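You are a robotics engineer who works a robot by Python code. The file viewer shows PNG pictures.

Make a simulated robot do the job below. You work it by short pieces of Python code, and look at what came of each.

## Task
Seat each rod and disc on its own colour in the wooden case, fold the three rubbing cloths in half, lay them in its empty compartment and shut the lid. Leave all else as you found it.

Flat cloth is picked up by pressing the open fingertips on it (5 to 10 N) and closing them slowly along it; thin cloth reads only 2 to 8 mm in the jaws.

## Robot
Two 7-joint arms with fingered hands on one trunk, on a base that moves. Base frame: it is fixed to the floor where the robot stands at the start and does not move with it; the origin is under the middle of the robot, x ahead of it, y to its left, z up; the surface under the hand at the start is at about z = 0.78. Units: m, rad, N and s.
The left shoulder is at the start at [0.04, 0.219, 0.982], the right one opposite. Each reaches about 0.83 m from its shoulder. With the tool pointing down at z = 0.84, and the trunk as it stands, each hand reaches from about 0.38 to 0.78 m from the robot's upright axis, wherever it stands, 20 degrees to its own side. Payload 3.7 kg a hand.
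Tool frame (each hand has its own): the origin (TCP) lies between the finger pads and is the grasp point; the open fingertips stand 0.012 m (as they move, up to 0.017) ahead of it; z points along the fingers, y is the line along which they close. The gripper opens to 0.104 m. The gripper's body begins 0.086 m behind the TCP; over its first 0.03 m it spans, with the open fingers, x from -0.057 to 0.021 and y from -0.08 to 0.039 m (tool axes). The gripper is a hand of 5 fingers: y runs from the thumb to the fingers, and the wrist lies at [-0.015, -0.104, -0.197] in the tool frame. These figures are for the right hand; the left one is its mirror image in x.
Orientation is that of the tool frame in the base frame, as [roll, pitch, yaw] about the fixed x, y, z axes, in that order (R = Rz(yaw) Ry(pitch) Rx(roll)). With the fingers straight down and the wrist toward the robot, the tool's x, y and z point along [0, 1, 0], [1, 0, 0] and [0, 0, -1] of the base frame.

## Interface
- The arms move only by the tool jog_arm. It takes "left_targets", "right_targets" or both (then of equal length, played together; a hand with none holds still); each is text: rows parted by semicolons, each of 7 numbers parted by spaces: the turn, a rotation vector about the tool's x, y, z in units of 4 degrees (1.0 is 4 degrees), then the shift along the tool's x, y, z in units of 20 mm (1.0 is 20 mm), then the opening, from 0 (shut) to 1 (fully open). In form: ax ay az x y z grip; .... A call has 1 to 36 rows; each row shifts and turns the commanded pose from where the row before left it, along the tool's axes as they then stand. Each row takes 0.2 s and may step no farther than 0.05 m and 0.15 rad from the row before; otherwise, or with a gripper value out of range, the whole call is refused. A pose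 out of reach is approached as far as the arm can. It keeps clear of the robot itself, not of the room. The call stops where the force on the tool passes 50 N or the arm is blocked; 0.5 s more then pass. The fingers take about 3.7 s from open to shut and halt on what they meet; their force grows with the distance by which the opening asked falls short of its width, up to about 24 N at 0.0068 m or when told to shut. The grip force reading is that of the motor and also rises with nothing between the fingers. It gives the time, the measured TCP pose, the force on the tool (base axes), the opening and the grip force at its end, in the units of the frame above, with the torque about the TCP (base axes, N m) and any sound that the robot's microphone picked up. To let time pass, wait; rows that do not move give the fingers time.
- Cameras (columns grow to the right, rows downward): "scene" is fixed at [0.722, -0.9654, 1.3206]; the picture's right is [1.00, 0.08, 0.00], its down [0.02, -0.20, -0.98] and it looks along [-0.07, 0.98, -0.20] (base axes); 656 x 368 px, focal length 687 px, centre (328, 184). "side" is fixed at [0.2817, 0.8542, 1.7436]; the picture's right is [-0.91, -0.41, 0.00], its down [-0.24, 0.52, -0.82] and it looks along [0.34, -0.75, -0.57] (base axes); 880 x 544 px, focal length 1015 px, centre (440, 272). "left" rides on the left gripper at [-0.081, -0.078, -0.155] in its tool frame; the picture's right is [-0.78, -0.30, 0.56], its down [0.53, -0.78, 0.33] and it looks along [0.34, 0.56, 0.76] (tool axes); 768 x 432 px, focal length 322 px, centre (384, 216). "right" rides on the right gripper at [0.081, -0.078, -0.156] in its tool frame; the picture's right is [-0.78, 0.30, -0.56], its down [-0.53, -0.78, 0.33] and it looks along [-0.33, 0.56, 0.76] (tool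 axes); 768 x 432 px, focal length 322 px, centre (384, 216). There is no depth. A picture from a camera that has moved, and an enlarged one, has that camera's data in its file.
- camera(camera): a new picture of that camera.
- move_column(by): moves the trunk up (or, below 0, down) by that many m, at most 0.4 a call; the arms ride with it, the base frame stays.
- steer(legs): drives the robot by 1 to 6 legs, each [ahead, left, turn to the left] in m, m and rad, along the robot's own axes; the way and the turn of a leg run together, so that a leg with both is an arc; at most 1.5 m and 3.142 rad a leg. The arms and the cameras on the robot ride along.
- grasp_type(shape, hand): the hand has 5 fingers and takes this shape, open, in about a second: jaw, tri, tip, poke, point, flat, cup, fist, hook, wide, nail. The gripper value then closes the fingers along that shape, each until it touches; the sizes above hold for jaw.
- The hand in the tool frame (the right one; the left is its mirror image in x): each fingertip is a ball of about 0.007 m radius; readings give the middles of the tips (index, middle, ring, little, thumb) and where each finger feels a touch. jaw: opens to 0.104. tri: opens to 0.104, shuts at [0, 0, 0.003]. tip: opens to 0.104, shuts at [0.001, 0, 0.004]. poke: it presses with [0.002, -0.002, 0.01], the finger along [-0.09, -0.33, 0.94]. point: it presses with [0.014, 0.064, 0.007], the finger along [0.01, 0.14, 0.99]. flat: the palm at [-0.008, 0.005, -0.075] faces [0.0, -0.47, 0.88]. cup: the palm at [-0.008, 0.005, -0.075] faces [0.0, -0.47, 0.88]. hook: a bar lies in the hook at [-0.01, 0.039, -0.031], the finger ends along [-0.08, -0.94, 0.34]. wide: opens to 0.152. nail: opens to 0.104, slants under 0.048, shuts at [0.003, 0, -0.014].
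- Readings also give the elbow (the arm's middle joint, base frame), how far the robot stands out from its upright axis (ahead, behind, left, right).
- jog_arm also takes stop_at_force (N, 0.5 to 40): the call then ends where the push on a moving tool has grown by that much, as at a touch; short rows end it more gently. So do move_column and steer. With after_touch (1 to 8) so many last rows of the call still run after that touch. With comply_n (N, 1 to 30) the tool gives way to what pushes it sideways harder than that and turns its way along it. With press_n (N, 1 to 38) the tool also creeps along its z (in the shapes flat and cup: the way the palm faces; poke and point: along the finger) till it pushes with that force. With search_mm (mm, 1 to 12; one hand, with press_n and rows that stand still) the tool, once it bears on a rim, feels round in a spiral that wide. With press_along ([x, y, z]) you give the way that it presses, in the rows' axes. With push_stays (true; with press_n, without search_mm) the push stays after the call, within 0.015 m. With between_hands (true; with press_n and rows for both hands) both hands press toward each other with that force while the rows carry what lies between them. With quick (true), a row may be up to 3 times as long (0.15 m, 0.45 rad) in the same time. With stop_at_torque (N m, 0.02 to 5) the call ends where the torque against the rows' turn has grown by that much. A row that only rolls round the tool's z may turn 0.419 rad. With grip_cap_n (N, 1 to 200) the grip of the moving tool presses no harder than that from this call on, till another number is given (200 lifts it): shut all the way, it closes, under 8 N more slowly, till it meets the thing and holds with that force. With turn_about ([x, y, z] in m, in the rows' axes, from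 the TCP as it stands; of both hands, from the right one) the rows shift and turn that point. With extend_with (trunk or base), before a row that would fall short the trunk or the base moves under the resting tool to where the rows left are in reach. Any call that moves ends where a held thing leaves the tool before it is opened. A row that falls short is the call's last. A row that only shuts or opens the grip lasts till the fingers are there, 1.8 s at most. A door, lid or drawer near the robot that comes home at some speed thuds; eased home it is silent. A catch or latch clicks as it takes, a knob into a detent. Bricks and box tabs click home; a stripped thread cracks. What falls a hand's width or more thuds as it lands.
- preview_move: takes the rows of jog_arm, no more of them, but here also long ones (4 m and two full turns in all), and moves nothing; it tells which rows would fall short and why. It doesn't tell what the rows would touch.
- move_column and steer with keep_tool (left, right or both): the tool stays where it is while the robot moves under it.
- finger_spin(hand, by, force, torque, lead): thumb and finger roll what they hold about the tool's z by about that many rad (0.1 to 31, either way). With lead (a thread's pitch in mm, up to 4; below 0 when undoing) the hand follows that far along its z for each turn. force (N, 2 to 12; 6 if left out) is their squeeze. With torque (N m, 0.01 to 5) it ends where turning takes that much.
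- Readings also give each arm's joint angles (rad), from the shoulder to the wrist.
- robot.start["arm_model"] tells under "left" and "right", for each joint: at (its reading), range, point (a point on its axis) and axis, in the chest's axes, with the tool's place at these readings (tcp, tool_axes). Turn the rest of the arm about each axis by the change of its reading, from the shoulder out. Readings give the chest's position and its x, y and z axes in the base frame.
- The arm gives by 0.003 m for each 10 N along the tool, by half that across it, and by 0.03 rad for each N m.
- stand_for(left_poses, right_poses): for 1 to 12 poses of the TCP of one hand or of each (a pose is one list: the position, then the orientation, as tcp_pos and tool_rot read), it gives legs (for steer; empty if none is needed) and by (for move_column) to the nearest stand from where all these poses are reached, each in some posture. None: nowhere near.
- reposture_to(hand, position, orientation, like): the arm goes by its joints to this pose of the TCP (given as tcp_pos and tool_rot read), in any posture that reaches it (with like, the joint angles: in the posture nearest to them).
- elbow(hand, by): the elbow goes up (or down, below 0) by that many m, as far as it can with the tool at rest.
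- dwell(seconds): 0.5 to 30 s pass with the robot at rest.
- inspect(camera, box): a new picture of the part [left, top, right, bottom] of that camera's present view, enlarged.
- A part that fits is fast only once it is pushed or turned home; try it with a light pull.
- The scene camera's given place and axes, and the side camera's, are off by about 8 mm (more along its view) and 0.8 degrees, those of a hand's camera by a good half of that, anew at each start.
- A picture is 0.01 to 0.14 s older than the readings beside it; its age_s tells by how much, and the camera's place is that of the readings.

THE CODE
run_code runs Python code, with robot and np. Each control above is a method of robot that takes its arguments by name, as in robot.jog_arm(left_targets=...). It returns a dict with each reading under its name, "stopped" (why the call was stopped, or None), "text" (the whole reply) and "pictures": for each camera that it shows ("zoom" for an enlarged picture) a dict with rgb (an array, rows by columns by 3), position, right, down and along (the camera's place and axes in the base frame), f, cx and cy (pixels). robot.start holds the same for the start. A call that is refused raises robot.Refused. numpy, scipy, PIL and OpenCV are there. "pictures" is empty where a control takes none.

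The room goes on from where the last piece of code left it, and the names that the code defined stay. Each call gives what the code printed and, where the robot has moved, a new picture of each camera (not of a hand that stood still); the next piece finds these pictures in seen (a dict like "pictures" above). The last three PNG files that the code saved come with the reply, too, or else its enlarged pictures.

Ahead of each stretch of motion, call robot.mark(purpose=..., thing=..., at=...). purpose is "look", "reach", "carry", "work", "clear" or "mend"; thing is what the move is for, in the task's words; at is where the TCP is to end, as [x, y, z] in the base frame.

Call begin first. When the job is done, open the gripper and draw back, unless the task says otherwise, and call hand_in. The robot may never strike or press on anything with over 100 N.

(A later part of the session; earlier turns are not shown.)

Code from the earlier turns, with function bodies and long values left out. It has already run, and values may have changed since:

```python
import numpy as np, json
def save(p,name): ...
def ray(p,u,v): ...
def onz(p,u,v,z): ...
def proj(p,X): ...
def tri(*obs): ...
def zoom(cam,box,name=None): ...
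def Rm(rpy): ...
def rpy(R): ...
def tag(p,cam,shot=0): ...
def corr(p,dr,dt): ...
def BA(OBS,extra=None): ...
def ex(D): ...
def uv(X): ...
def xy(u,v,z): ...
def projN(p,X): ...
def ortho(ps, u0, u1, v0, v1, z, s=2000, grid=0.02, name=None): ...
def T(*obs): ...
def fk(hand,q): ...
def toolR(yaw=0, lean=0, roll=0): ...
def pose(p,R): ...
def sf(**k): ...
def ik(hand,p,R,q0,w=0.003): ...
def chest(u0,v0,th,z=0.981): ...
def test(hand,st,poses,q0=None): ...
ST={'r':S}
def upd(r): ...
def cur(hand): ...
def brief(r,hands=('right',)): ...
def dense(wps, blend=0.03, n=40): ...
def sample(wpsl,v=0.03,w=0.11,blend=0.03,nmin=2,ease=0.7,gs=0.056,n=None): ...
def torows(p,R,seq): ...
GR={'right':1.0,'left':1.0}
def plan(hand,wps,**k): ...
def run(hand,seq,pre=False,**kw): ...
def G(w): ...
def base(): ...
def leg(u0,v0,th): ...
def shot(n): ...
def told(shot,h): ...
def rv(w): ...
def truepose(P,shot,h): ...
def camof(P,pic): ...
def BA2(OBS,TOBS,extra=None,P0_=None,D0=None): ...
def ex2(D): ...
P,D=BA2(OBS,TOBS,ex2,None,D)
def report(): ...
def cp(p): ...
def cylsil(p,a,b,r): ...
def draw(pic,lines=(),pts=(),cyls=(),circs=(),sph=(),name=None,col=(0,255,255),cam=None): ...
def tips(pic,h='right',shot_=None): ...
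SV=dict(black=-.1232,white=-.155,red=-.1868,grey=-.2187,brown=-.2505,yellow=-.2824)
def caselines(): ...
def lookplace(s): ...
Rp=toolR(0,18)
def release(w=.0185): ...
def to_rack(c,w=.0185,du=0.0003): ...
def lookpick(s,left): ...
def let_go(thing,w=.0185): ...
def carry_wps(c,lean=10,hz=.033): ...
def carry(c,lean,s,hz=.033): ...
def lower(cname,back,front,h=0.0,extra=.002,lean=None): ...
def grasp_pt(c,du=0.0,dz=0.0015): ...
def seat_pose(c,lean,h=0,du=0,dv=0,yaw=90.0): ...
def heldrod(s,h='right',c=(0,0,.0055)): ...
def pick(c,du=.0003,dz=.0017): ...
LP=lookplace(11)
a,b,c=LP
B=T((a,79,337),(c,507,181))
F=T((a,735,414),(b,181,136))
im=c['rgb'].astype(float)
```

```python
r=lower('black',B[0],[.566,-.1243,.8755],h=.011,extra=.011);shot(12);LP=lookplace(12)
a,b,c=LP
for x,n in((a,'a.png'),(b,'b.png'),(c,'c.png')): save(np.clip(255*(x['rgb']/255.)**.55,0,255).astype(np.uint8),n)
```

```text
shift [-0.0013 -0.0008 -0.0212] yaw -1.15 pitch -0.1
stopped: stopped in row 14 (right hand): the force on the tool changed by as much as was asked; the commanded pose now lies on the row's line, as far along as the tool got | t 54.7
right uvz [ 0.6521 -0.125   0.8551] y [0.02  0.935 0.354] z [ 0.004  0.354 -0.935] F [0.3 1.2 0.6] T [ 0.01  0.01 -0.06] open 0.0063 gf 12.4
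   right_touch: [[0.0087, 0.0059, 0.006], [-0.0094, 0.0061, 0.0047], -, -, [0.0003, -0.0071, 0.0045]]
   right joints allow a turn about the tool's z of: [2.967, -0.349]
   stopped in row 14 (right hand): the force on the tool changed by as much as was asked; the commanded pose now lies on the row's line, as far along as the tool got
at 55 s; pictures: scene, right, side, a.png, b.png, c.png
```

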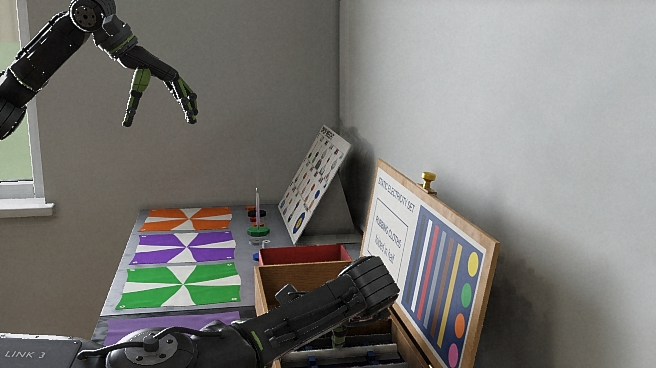

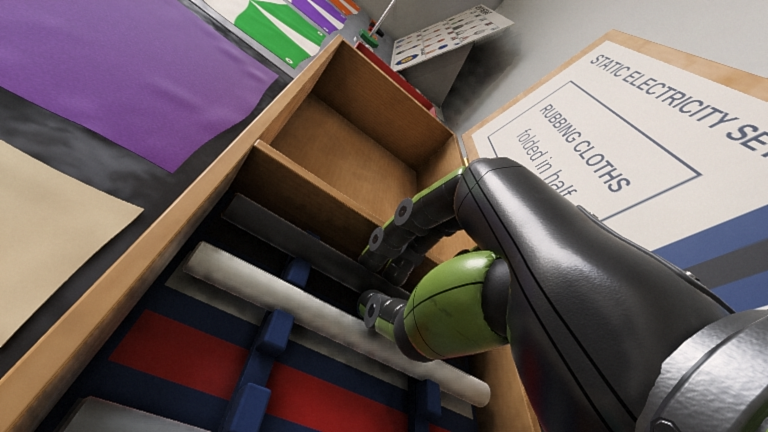

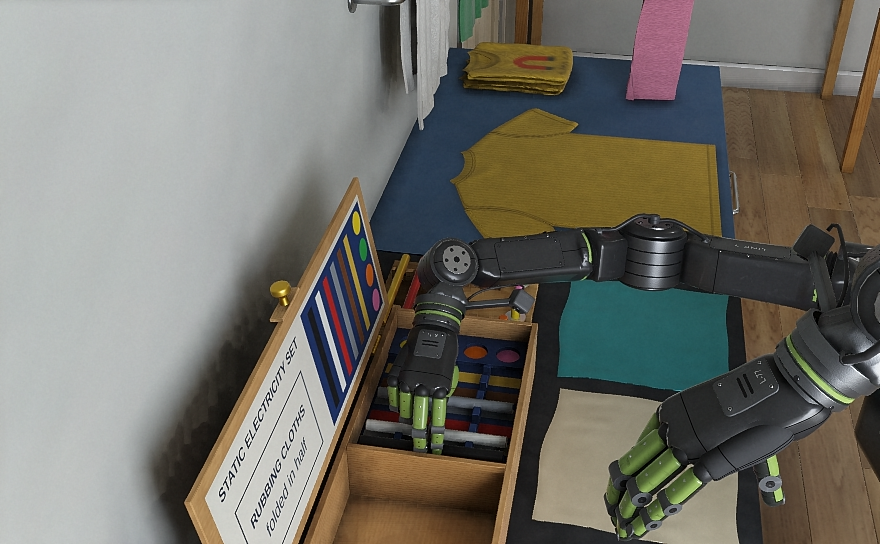

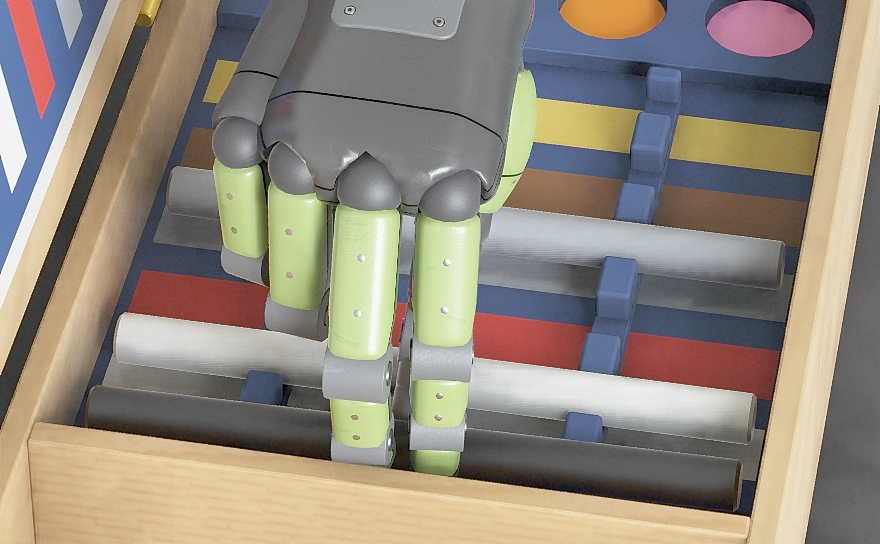

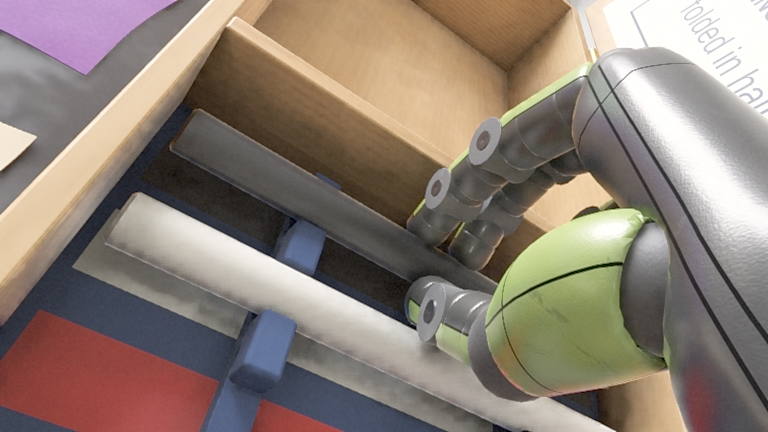

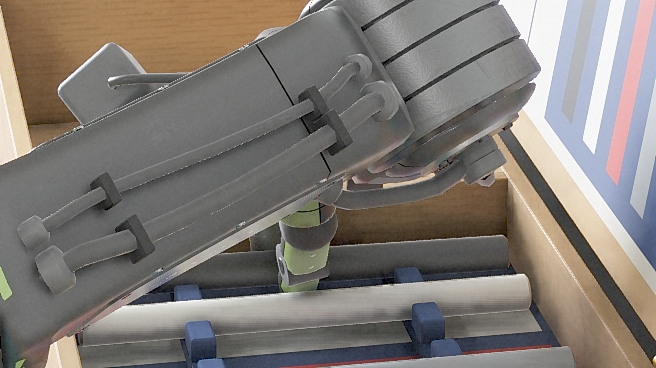

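```python
p,R=cur('right');robot.mark(purpose='clear',thing='black rod',at=(p+[0,0,.03]).tolist())
r=run('right',[(p+[0,0,.0005],R,G(.0155)),(p+[0,0,.0015],R,G(.0155)),(p+[0,0,.0015],R,G(.0155))])
def to_rack(c,w=.0195,du=0.0):
    p,R=cur('right');u,v,z=uv(p);g=G(w)
    tg=grasp_pt(c,du);hov=tg+[0,0,.02];uh=uv(hov)[0]
    um=min(uh,.70)
    return [(xy(u,v-.002,z+.03),R,GR['right']),(xy(u,v-.03,.905),toolR(80,15),g),(xy(um,-.45 if uh>.7 else -.42,.905),toolR(25,17),g),(hov+[0,0,.035],Rp,g),(hov,Rp,g)]
c=tag(zoom('right',[130,130,560,380]),'right',12);save(np.clip(255*(c['rgb']/255.)**.55,0,255).astype(np.uint8),'c.png')
```

```text
stopped: None | t 56.1
right uvz [ 0.6532 -0.1252  0.8578] y [0.019 0.935 0.355] z [ 0.005  0.355 -0.935] F [-0.7 -0.7  3.2] T [ 0.02 -0.04 -0.05] open 0.0154 gf 0.1
   right_touch: [-, [-0.0078, 0.031, 0.0012], -, -, [0.0003, -0.0258, -0.0008]]
   right joints allow a turn about the tool's z of: [2.967, -0.349]
at 56 s; pictures: scene, right, side, c.png
```

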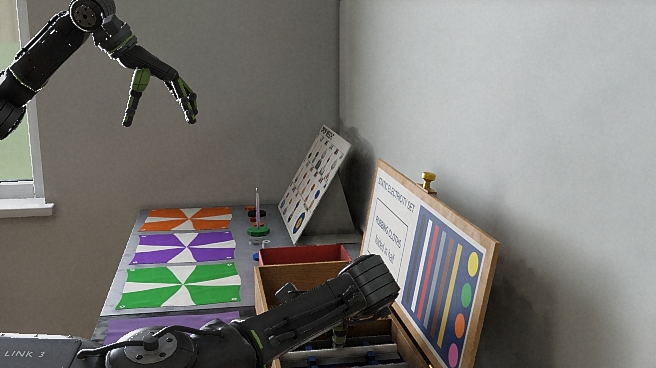

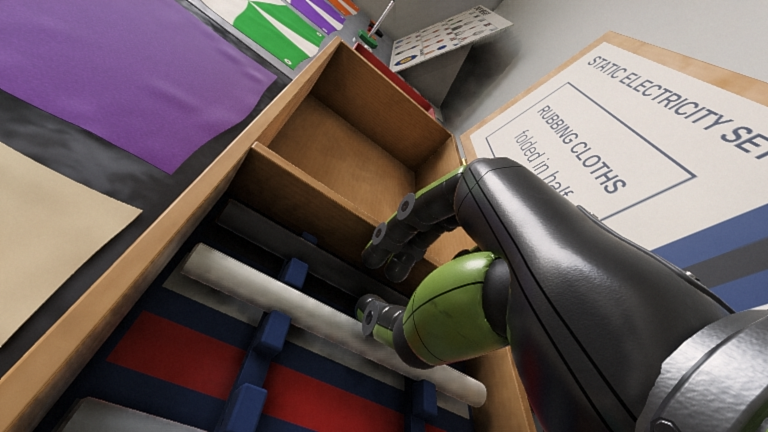

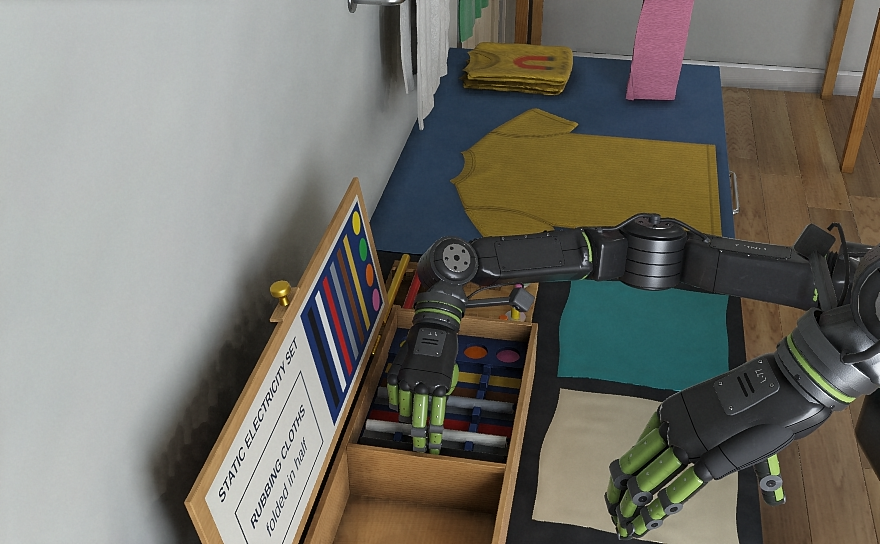

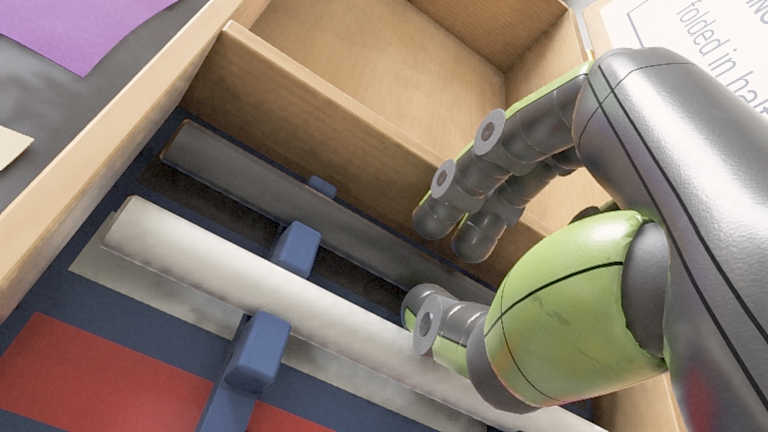

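```python
robot.mark(purpose='reach',thing='brown rod',at=grasp_pt('brown').tolist())
r=run('right',plan('right',to_rack('brown',du=-.0004),v=.035,w=.12));shot(13)
LK=lookpick(13,['brown','red','yellow'])
c=tag(zoom('side',[345,350,530,470],'c.png'),'side')
```

```text
stopped: None | t 60.2
right uvz [ 0.7269 -0.5089  0.8262] y [ 0.95  -0.     0.312] z [ 0.312  0.002 -0.95 ] F [-0.1  0.2  0. ] T [-0.03 -0.   -0.04] open 0.0196 gf 0.0
   right joints allow a turn about the tool's z of: [2.094, -0.175]
at 60 s; pictures: scene, right, side, a.png, b.png, c.png
```

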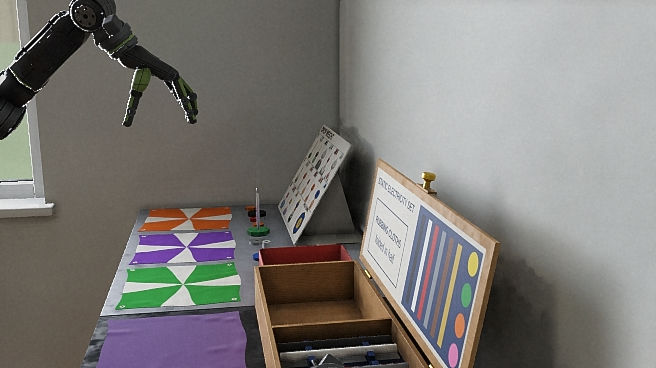

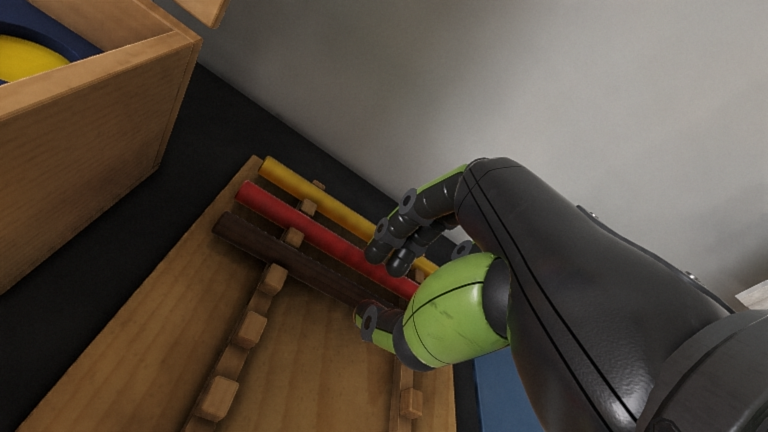

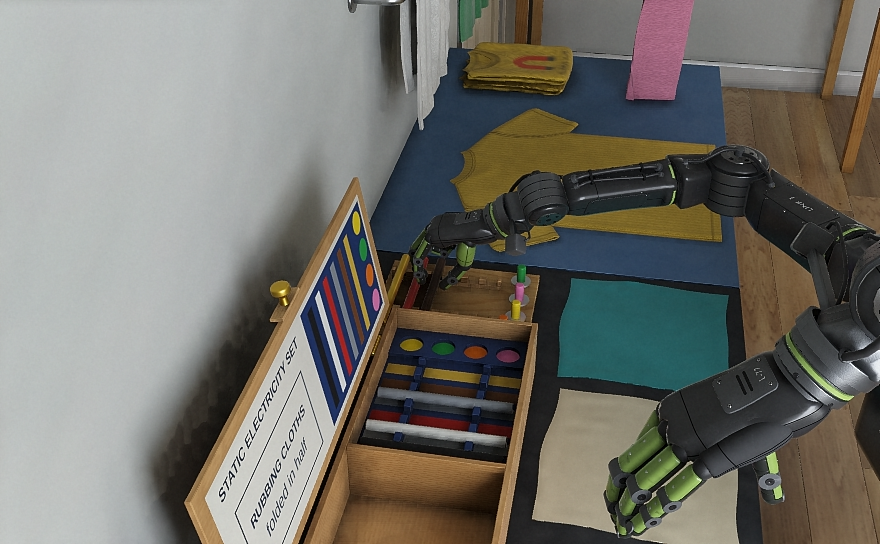

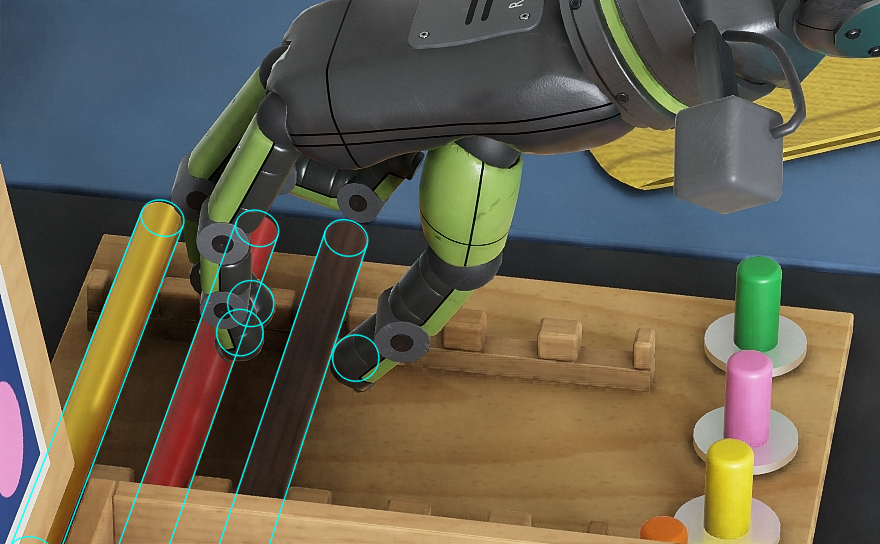

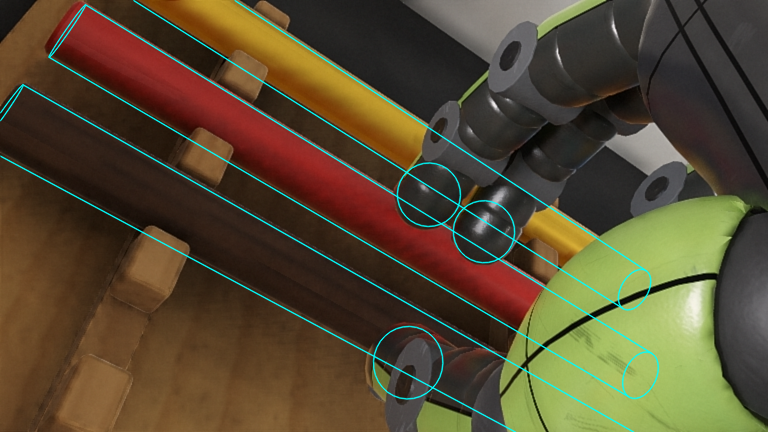

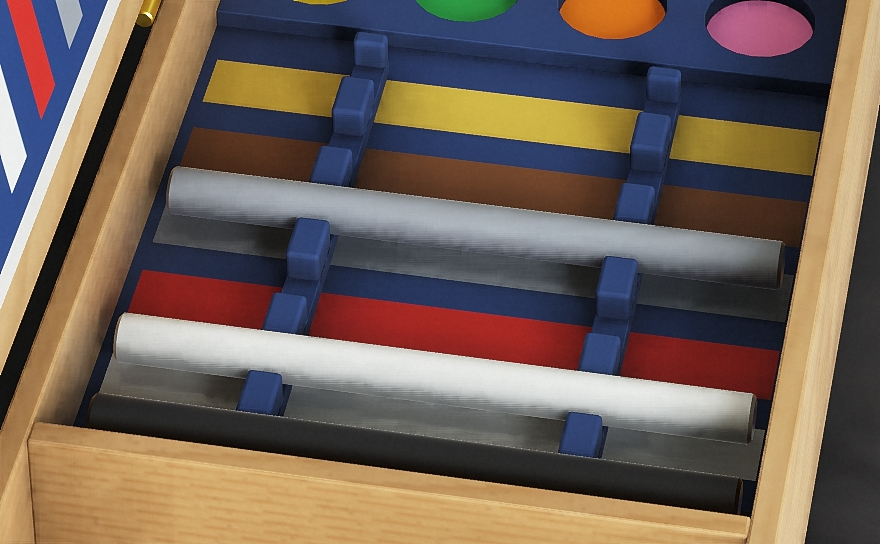

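```python
def gam(x,n,g=.6): save(np.clip(255*((x['rgb'] if isinstance(x,dict) else x)/255.)**g,0,255).astype(np.uint8),n)
def lookplace(s,dy=0):
    a=tag(zoom('side',[350,335+dy,535,455+dy]),'side');b=tag(zoom('right',[130,130,560,380]),'right',s);c=tag(zoom('scene',[260,290,430,368]),'scene')
    for x,n in((a,'a.png'),(b,'b.png'),(c,'c.png')):
        y=dict(x);y['rgb']=np.clip(255*(x['rgb']/255.)**.65,0,255).astype(np.uint8)
        draw(y,lines=caselines() if x is b else [],cyls=[heldrod(s)],name=n)
    return a,b,c
if pick('brown',du=-.0005,dz=.0009):
    carry('brown',15,14);LP=lookplace(14)
```

```text
stopped: None | t 62.1
right uvz [ 0.727  -0.5078  0.8057] y [ 0.951 -0.003  0.31 ] z [ 0.31  -0.004 -0.951] F [ 0.1 -0.1  0.1] T [0.01 0.03 0.01] open 0.0196 gf 0.0
   right joints allow a turn about the tool's z of: [2.094, -0.175]
stopped: None | t 63.4
right uvz [ 0.727  -0.5083  0.8059] y [ 0.951 -0.003  0.31 ] z [ 0.31  -0.004 -0.951] F [-0.  -0.2  0.2] T [ 0.    0.   -0.02] open 0.0101 gf 11.7
   right_touch: [[0.0091, 0.0064, 0.0046], [-0.0078, 0.0069, 0.0046], -, -, [0.0003, -0.0072, 0.0033]]
   right joints allow a turn about the tool's z of: [2.094, -0.175]
stopped: None | t 67.5
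right uvz [ 0.6535 -0.2506  0.8834] y [0.003 0.965 0.261] z [-0.001  0.261 -0.965] F [-0.2  0.5  0.2] T [-0.1  -0.02 -0.01] open 0.0088 gf 12.7
   right_touch: [[0.0088, 0.0068, 0.0044], [-0.0081, 0.0064, 0.0051], -, -, [0.0003, -0.0069, 0.0044]]
   right joints allow a turn about the tool's z of: [3.316, -0.175]
at 67 s; pictures: scene, right, side, a.png, b.png, c.png
```

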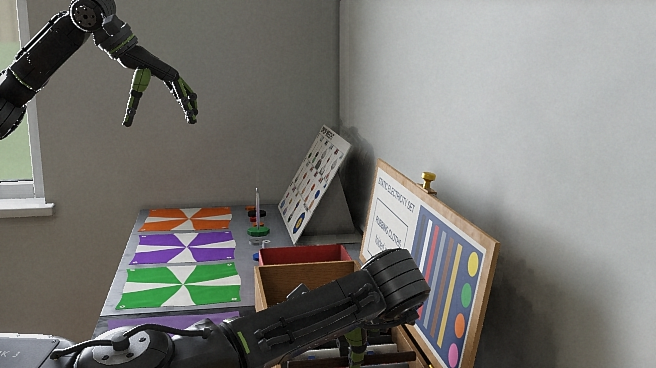

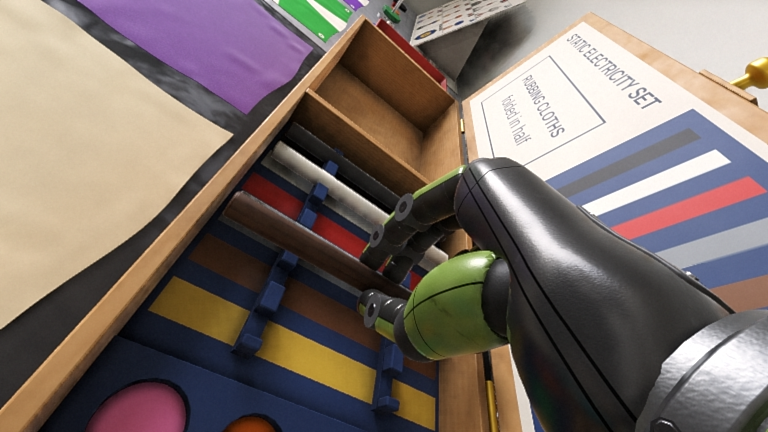

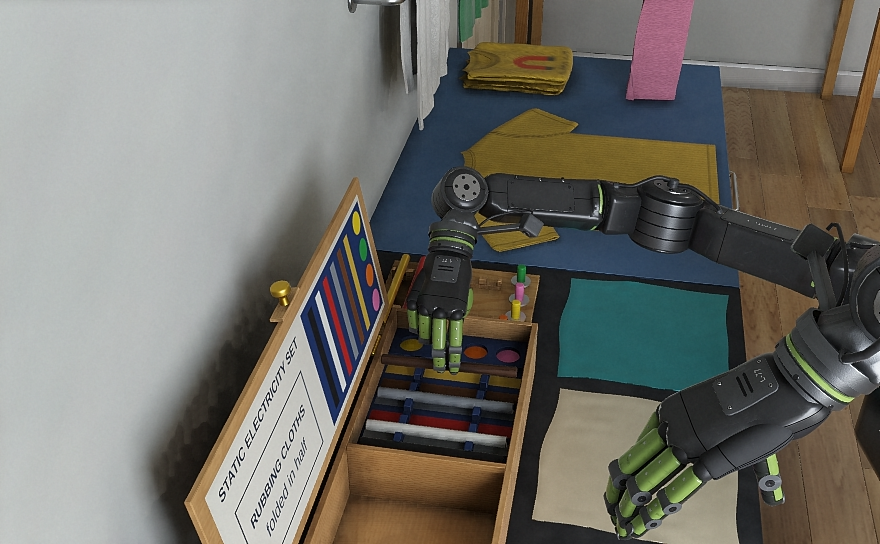

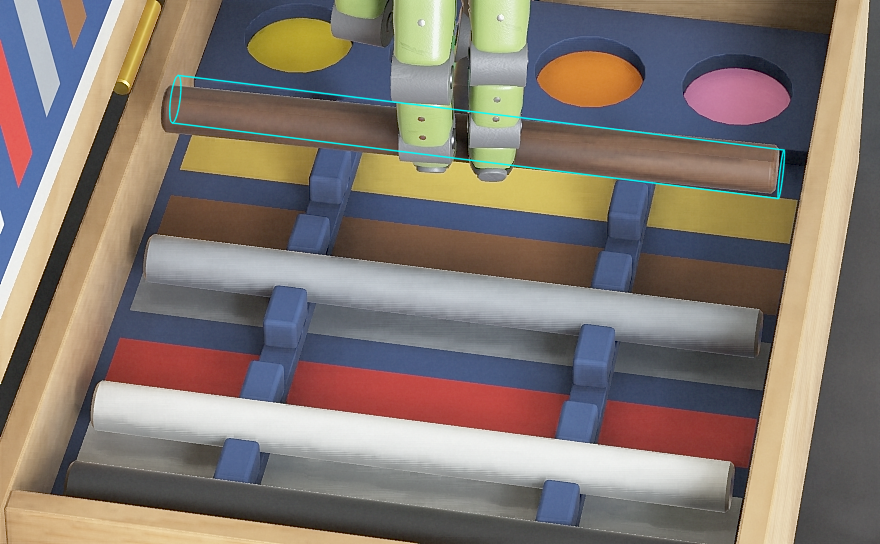

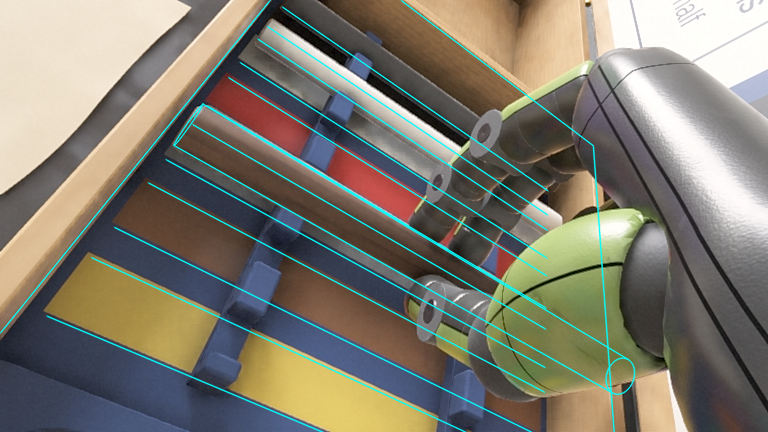

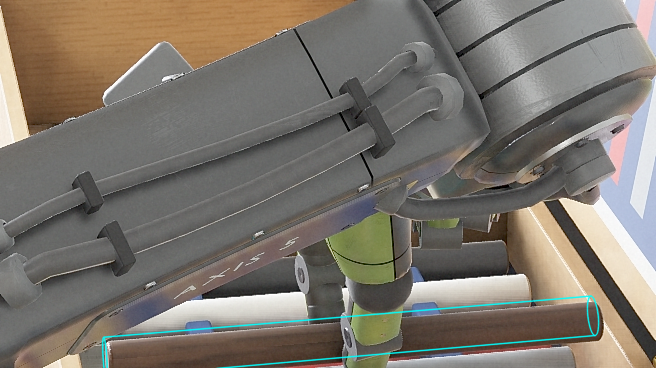

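```python
a,b,c=LP
B=T((a,168,109),(c,595,321));F=T((a,775,168.5),(c,111,360));print(B,F)
r=lower('brown',B[0],F[0]);shot(15)
a=tag(zoom('side',[350,335,535,455],'a.png'),'side');b=tag(zoom('right',[130,130,560,380]),'right',15);gam(b,'b.png')
```

```text
(array([ 0.7447, -0.2478,  0.8751]), [0.0003, 0.0003]) (array([ 0.566 , -0.2511,  0.8783]), [0.0001, 0.0001])
shift [-0.0009 -0.0011 -0.0335] yaw -1.06 pitch -1.03
stopped: stopped in row 10 (right hand): the force on the tool changed by as much as was asked; the commanded pose now lies on the row's line, as far along as the tool got | t 70.3
right uvz [ 0.6525 -0.2516  0.8503] y [0.012 0.966 0.258] z [ 0.019  0.257 -0.966] F [0.2 1.4 0.9] T [-0.04 -0.02 -0.02] open 0.0091 gf 11.7
   right_touch: [[0.0067, 0.0068, 0.0051], [-0.0075, 0.0059, 0.0042], -, -, [-0.0001, -0.0071, 0.0041]]
   right joints allow a turn about the tool's z of: [3.491, -0.349]
   stopped in row 10 (right hand): the force on the tool changed by as much as was asked; the commanded pose now lies on the row's line, as far along as the tool got
at 70 s; pictures: scene, right, side, a.png, b.png
```

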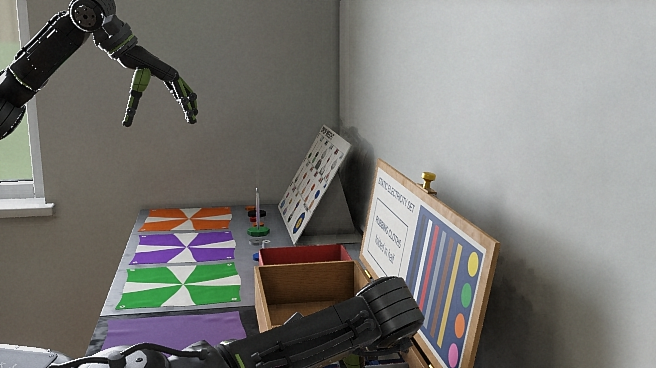

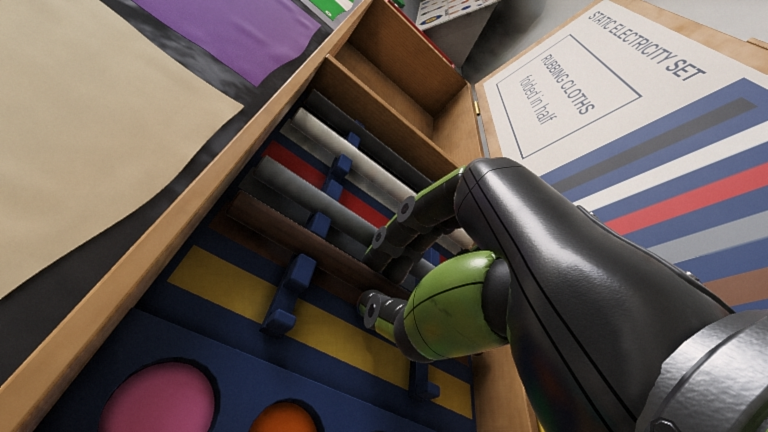

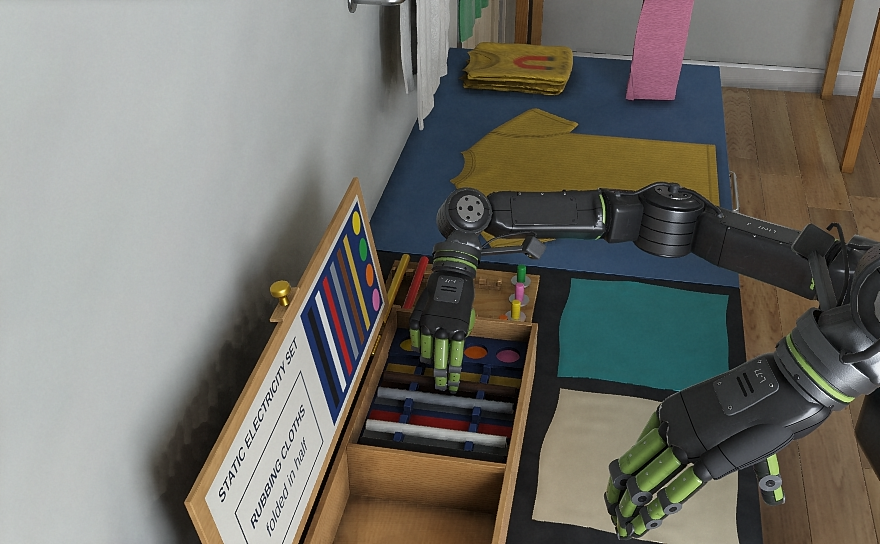

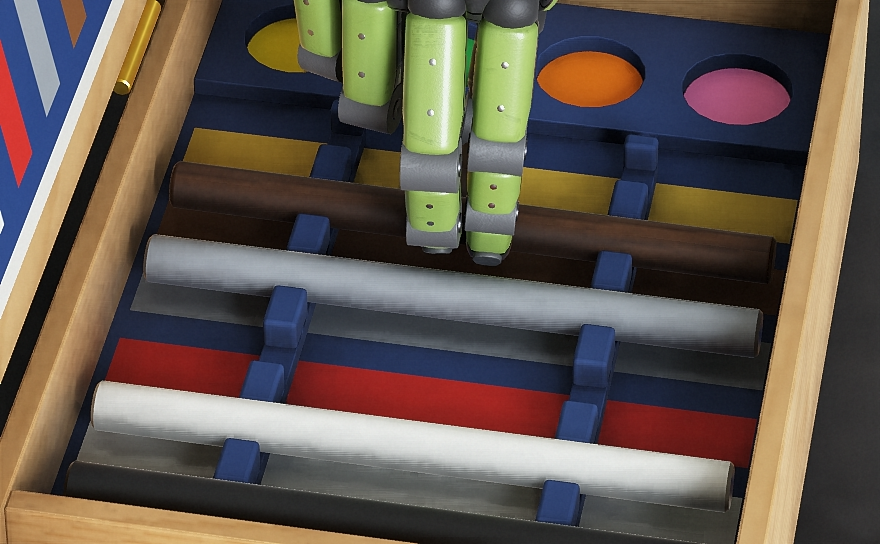

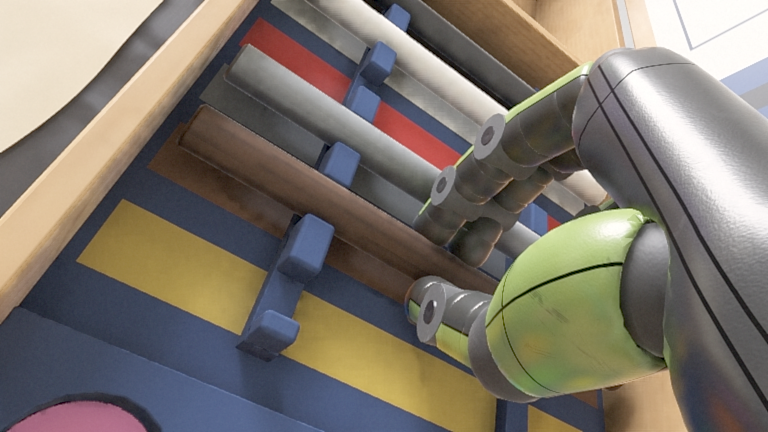

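```python
let_go('brown rod',.017)
robot.mark(purpose='reach',thing='red rod',at=grasp_pt('red').tolist())
r=run('right',plan('right',to_rack('red',du=-.0003),v=.035,w=.12));shot(16)
LK=lookpick(16,['red','yellow'])
c=tag(zoom('side',[350,335,535,455],'c.png'),'side')
```

```text
stopped: None | t 71.4
right uvz [ 0.6534 -0.252   0.8495] y [0.012 0.966 0.258] z [ 0.019  0.257 -0.966] F [-0.5  0.1  0.1] T [-0.02 -0.05 -0.05] open 0.0168 gf 0.1
   right joints allow a turn about the tool's z of: [3.491, -0.349]
stopped: None | t 75.4
right uvz [ 0.7562 -0.5093  0.8261] y [ 0.951 -0.001  0.31 ] z [ 0.31  -0.004 -0.951] F [ 0.3  0.1 -0.2] T [-0.02  0.01 -0.02] open 0.0194 gf 0.0
   right joints allow a turn about the tool's z of: [1.745, -0.175]
at 75 s; pictures: scene, right, side, a.png, b.png, c.png
```

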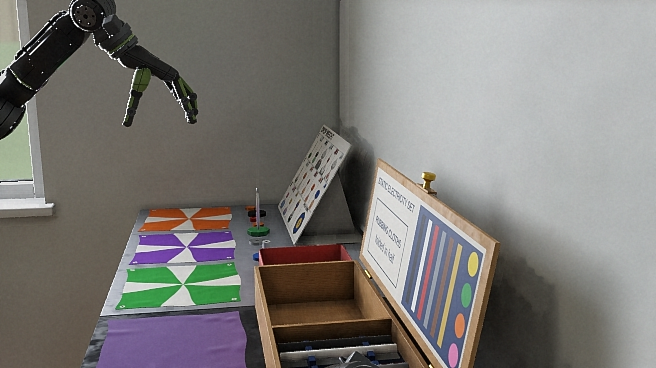

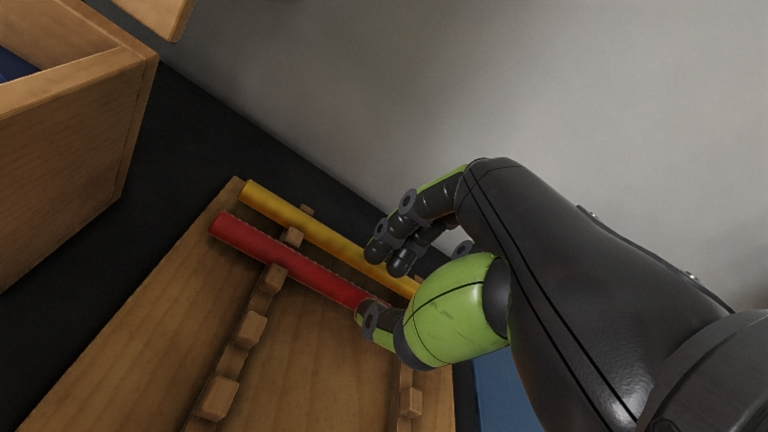

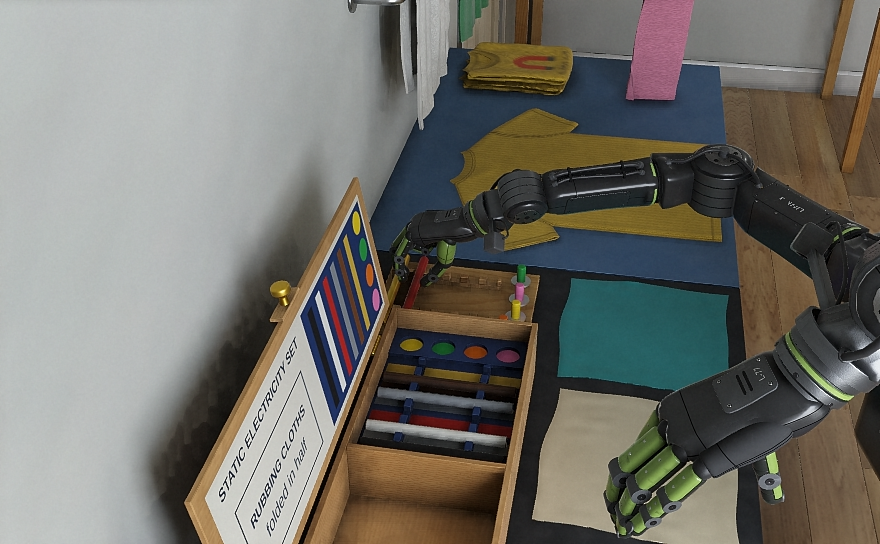

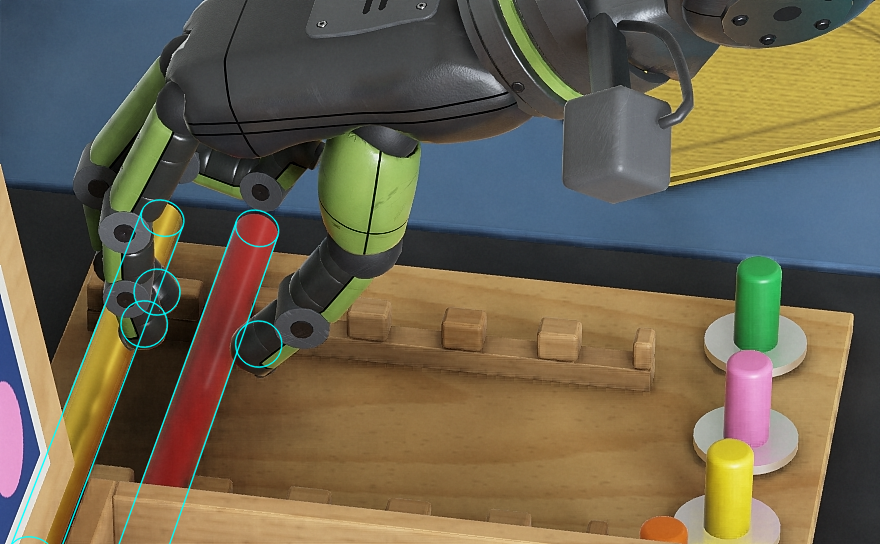

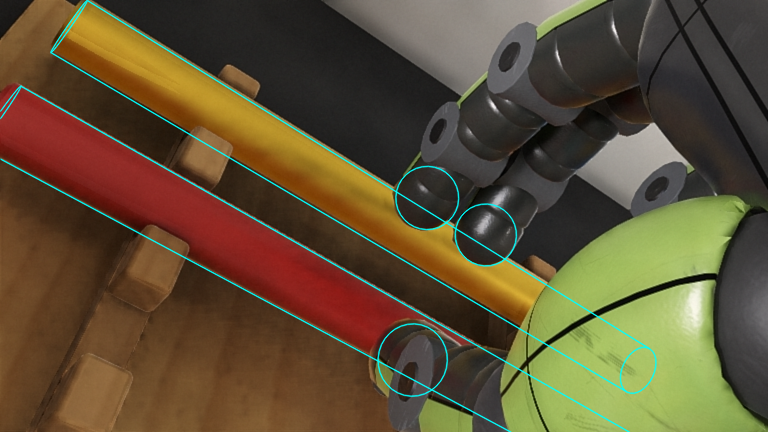

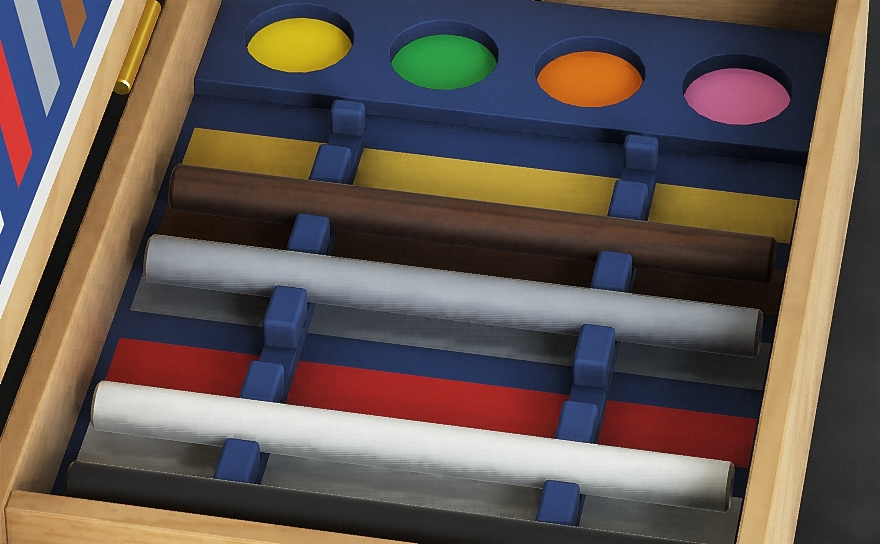

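```python
def seat_pose(c,lean,h=0,du=0,dv=0,yaw=89.3):
    Rs=toolR(yaw,lean);return xy(.653+du,SV[c]+dv-.0004,.8446+h)-Rs[:,2]*.0055,Rs
if pick('red',du=-.0003,dz=.0014):
    carry('red',6,17);LP=lookplace(17)
```

```text
stopped: None | t 76.6
right uvz [ 0.7568 -0.5087  0.8067] y [ 0.951 -0.002  0.308] z [ 0.308  0.001 -0.951] F [-0.   0.2 -0.2] T [-0.03 -0.02 -0.02] open 0.0194 gf 0.1
   right joints allow a turn about the tool's z of: [1.745, 0.0]
stopped: None | t 77.9
right uvz [ 0.7566 -0.5085  0.8072] y [ 0.951 -0.002  0.308] z [ 0.308  0.001 -0.951] F [0.1 0.2 0.7] T [-0.   -0.01 -0.02] open 0.0093 gf 12.0
   right_touch: [[0.008, 0.0065, 0.0056], [-0.0093, 0.0074, 0.0044], -, -, [0.0005, -0.0055, 0.0053]]
   right joints allow a turn about the tool's z of: [1.745, 0.0]
stopped: None | t 82.8
right uvz [ 0.6529 -0.1877  0.8824] y [0.009 0.995 0.102] z [ 0.003  0.102 -0.995] F [-0.5  0.1 -0.3] T [-0.03 -0.07 -0.04] open 0.0077 gf 11.7
   right_touch: [[0.0082, 0.0058, 0.0053], [-0.0102, 0.0065, 0.0059], -, -, [-0.0017, -0.0066, 0.0044]]
   right joints allow a turn about the tool's z of: [2.967, -0.175]
at 83 s; pictures: scene, right, side, a.png, b.png, c.png
```

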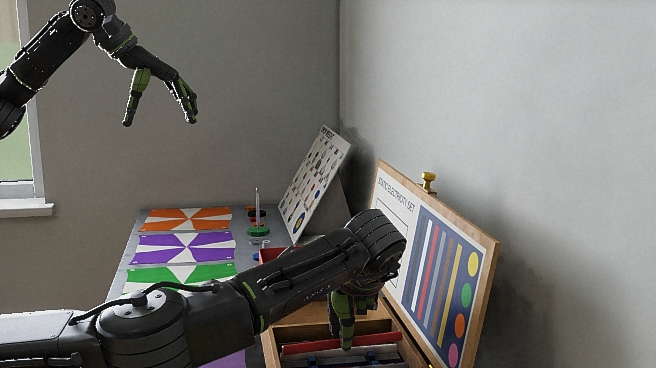

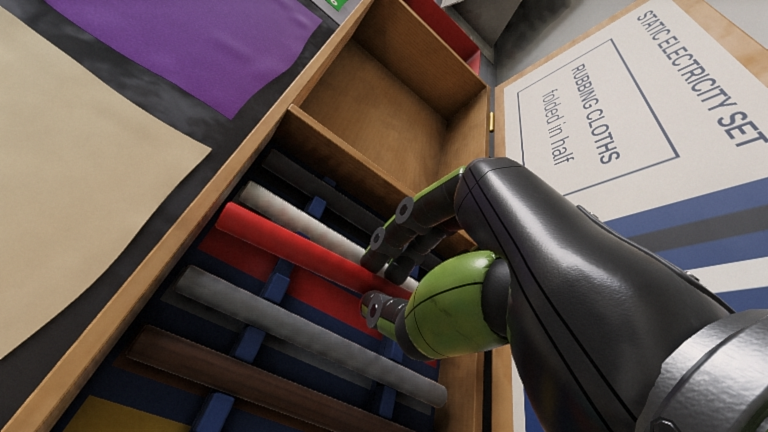

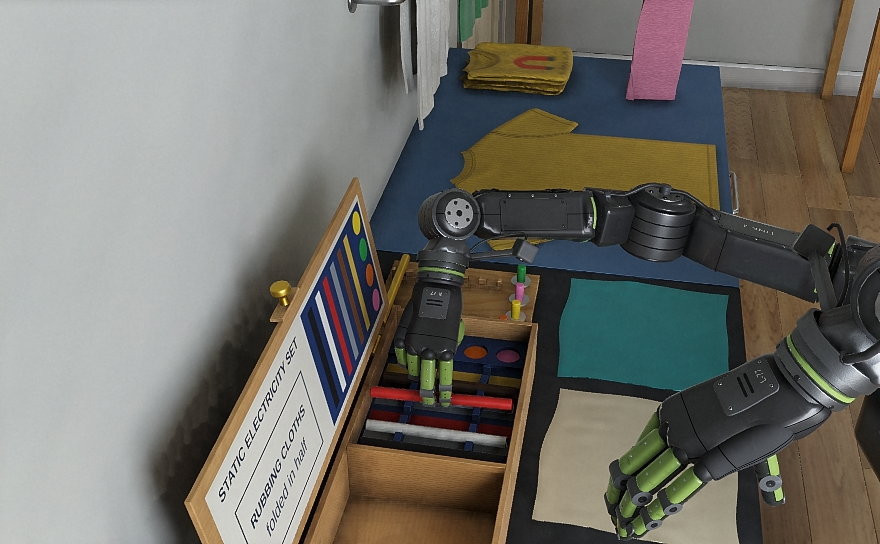

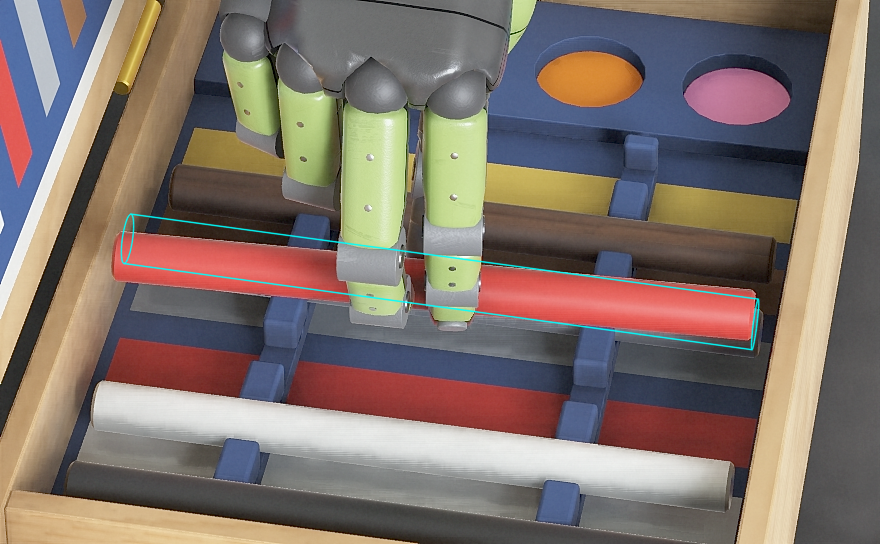

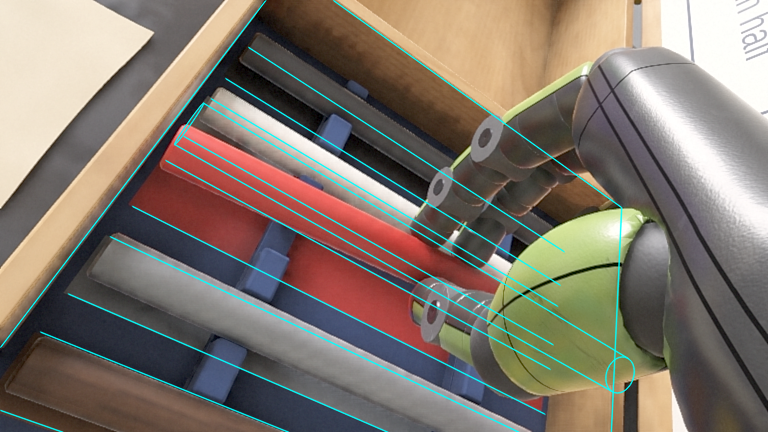

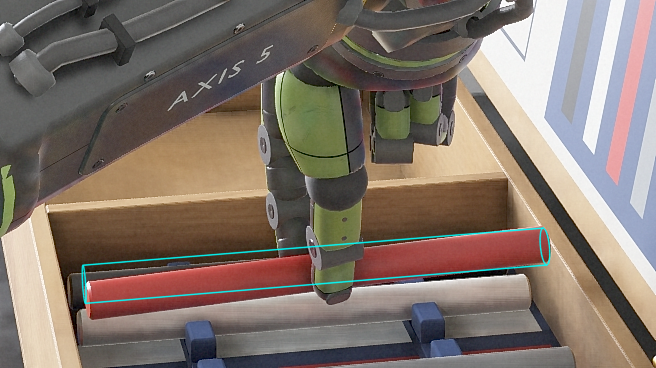

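```python
a,b,c=LP
B=T((a,119,256),(c,544,247));F=T((a,751,314),(c,90,299.5));print(B,F)
r=lower('red',B[0],F[0],h=.002,extra=.003);shot(18)
a=tag(zoom('side',[350,335,535,455],'a.png'),'side');b=tag(zoom('right',[130,130,560,380]),'right',18);gam(b,'b.png')
```

```text
(array([ 0.7437, -0.1831,  0.8746]), [0.0002, 0.0002]) (array([ 0.5651, -0.1934,  0.8739]), [0.0003, 0.0003])
shift [ 0.0001  0.0014 -0.0291] yaw -3.3 pitch 0.22
stopped: None | t 85.2
right uvz [ 0.6532 -0.186   0.8516] y [0.065 0.993 0.102] z [ 0.007  0.102 -0.995] F [ 0.3 -0.2  1. ] T [-0.02  0.01  0.01] open 0.0078 gf 11.8
   right_touch: [[0.0087, 0.0058, 0.0058], [-0.0104, 0.007, 0.0055], -, -, [-0.0013, -0.0067, 0.0052]]
   right joints allow a turn about the tool's z of: [2.967, -0.349]
at 85 s; pictures: scene, right, side, a.png, b.png
```

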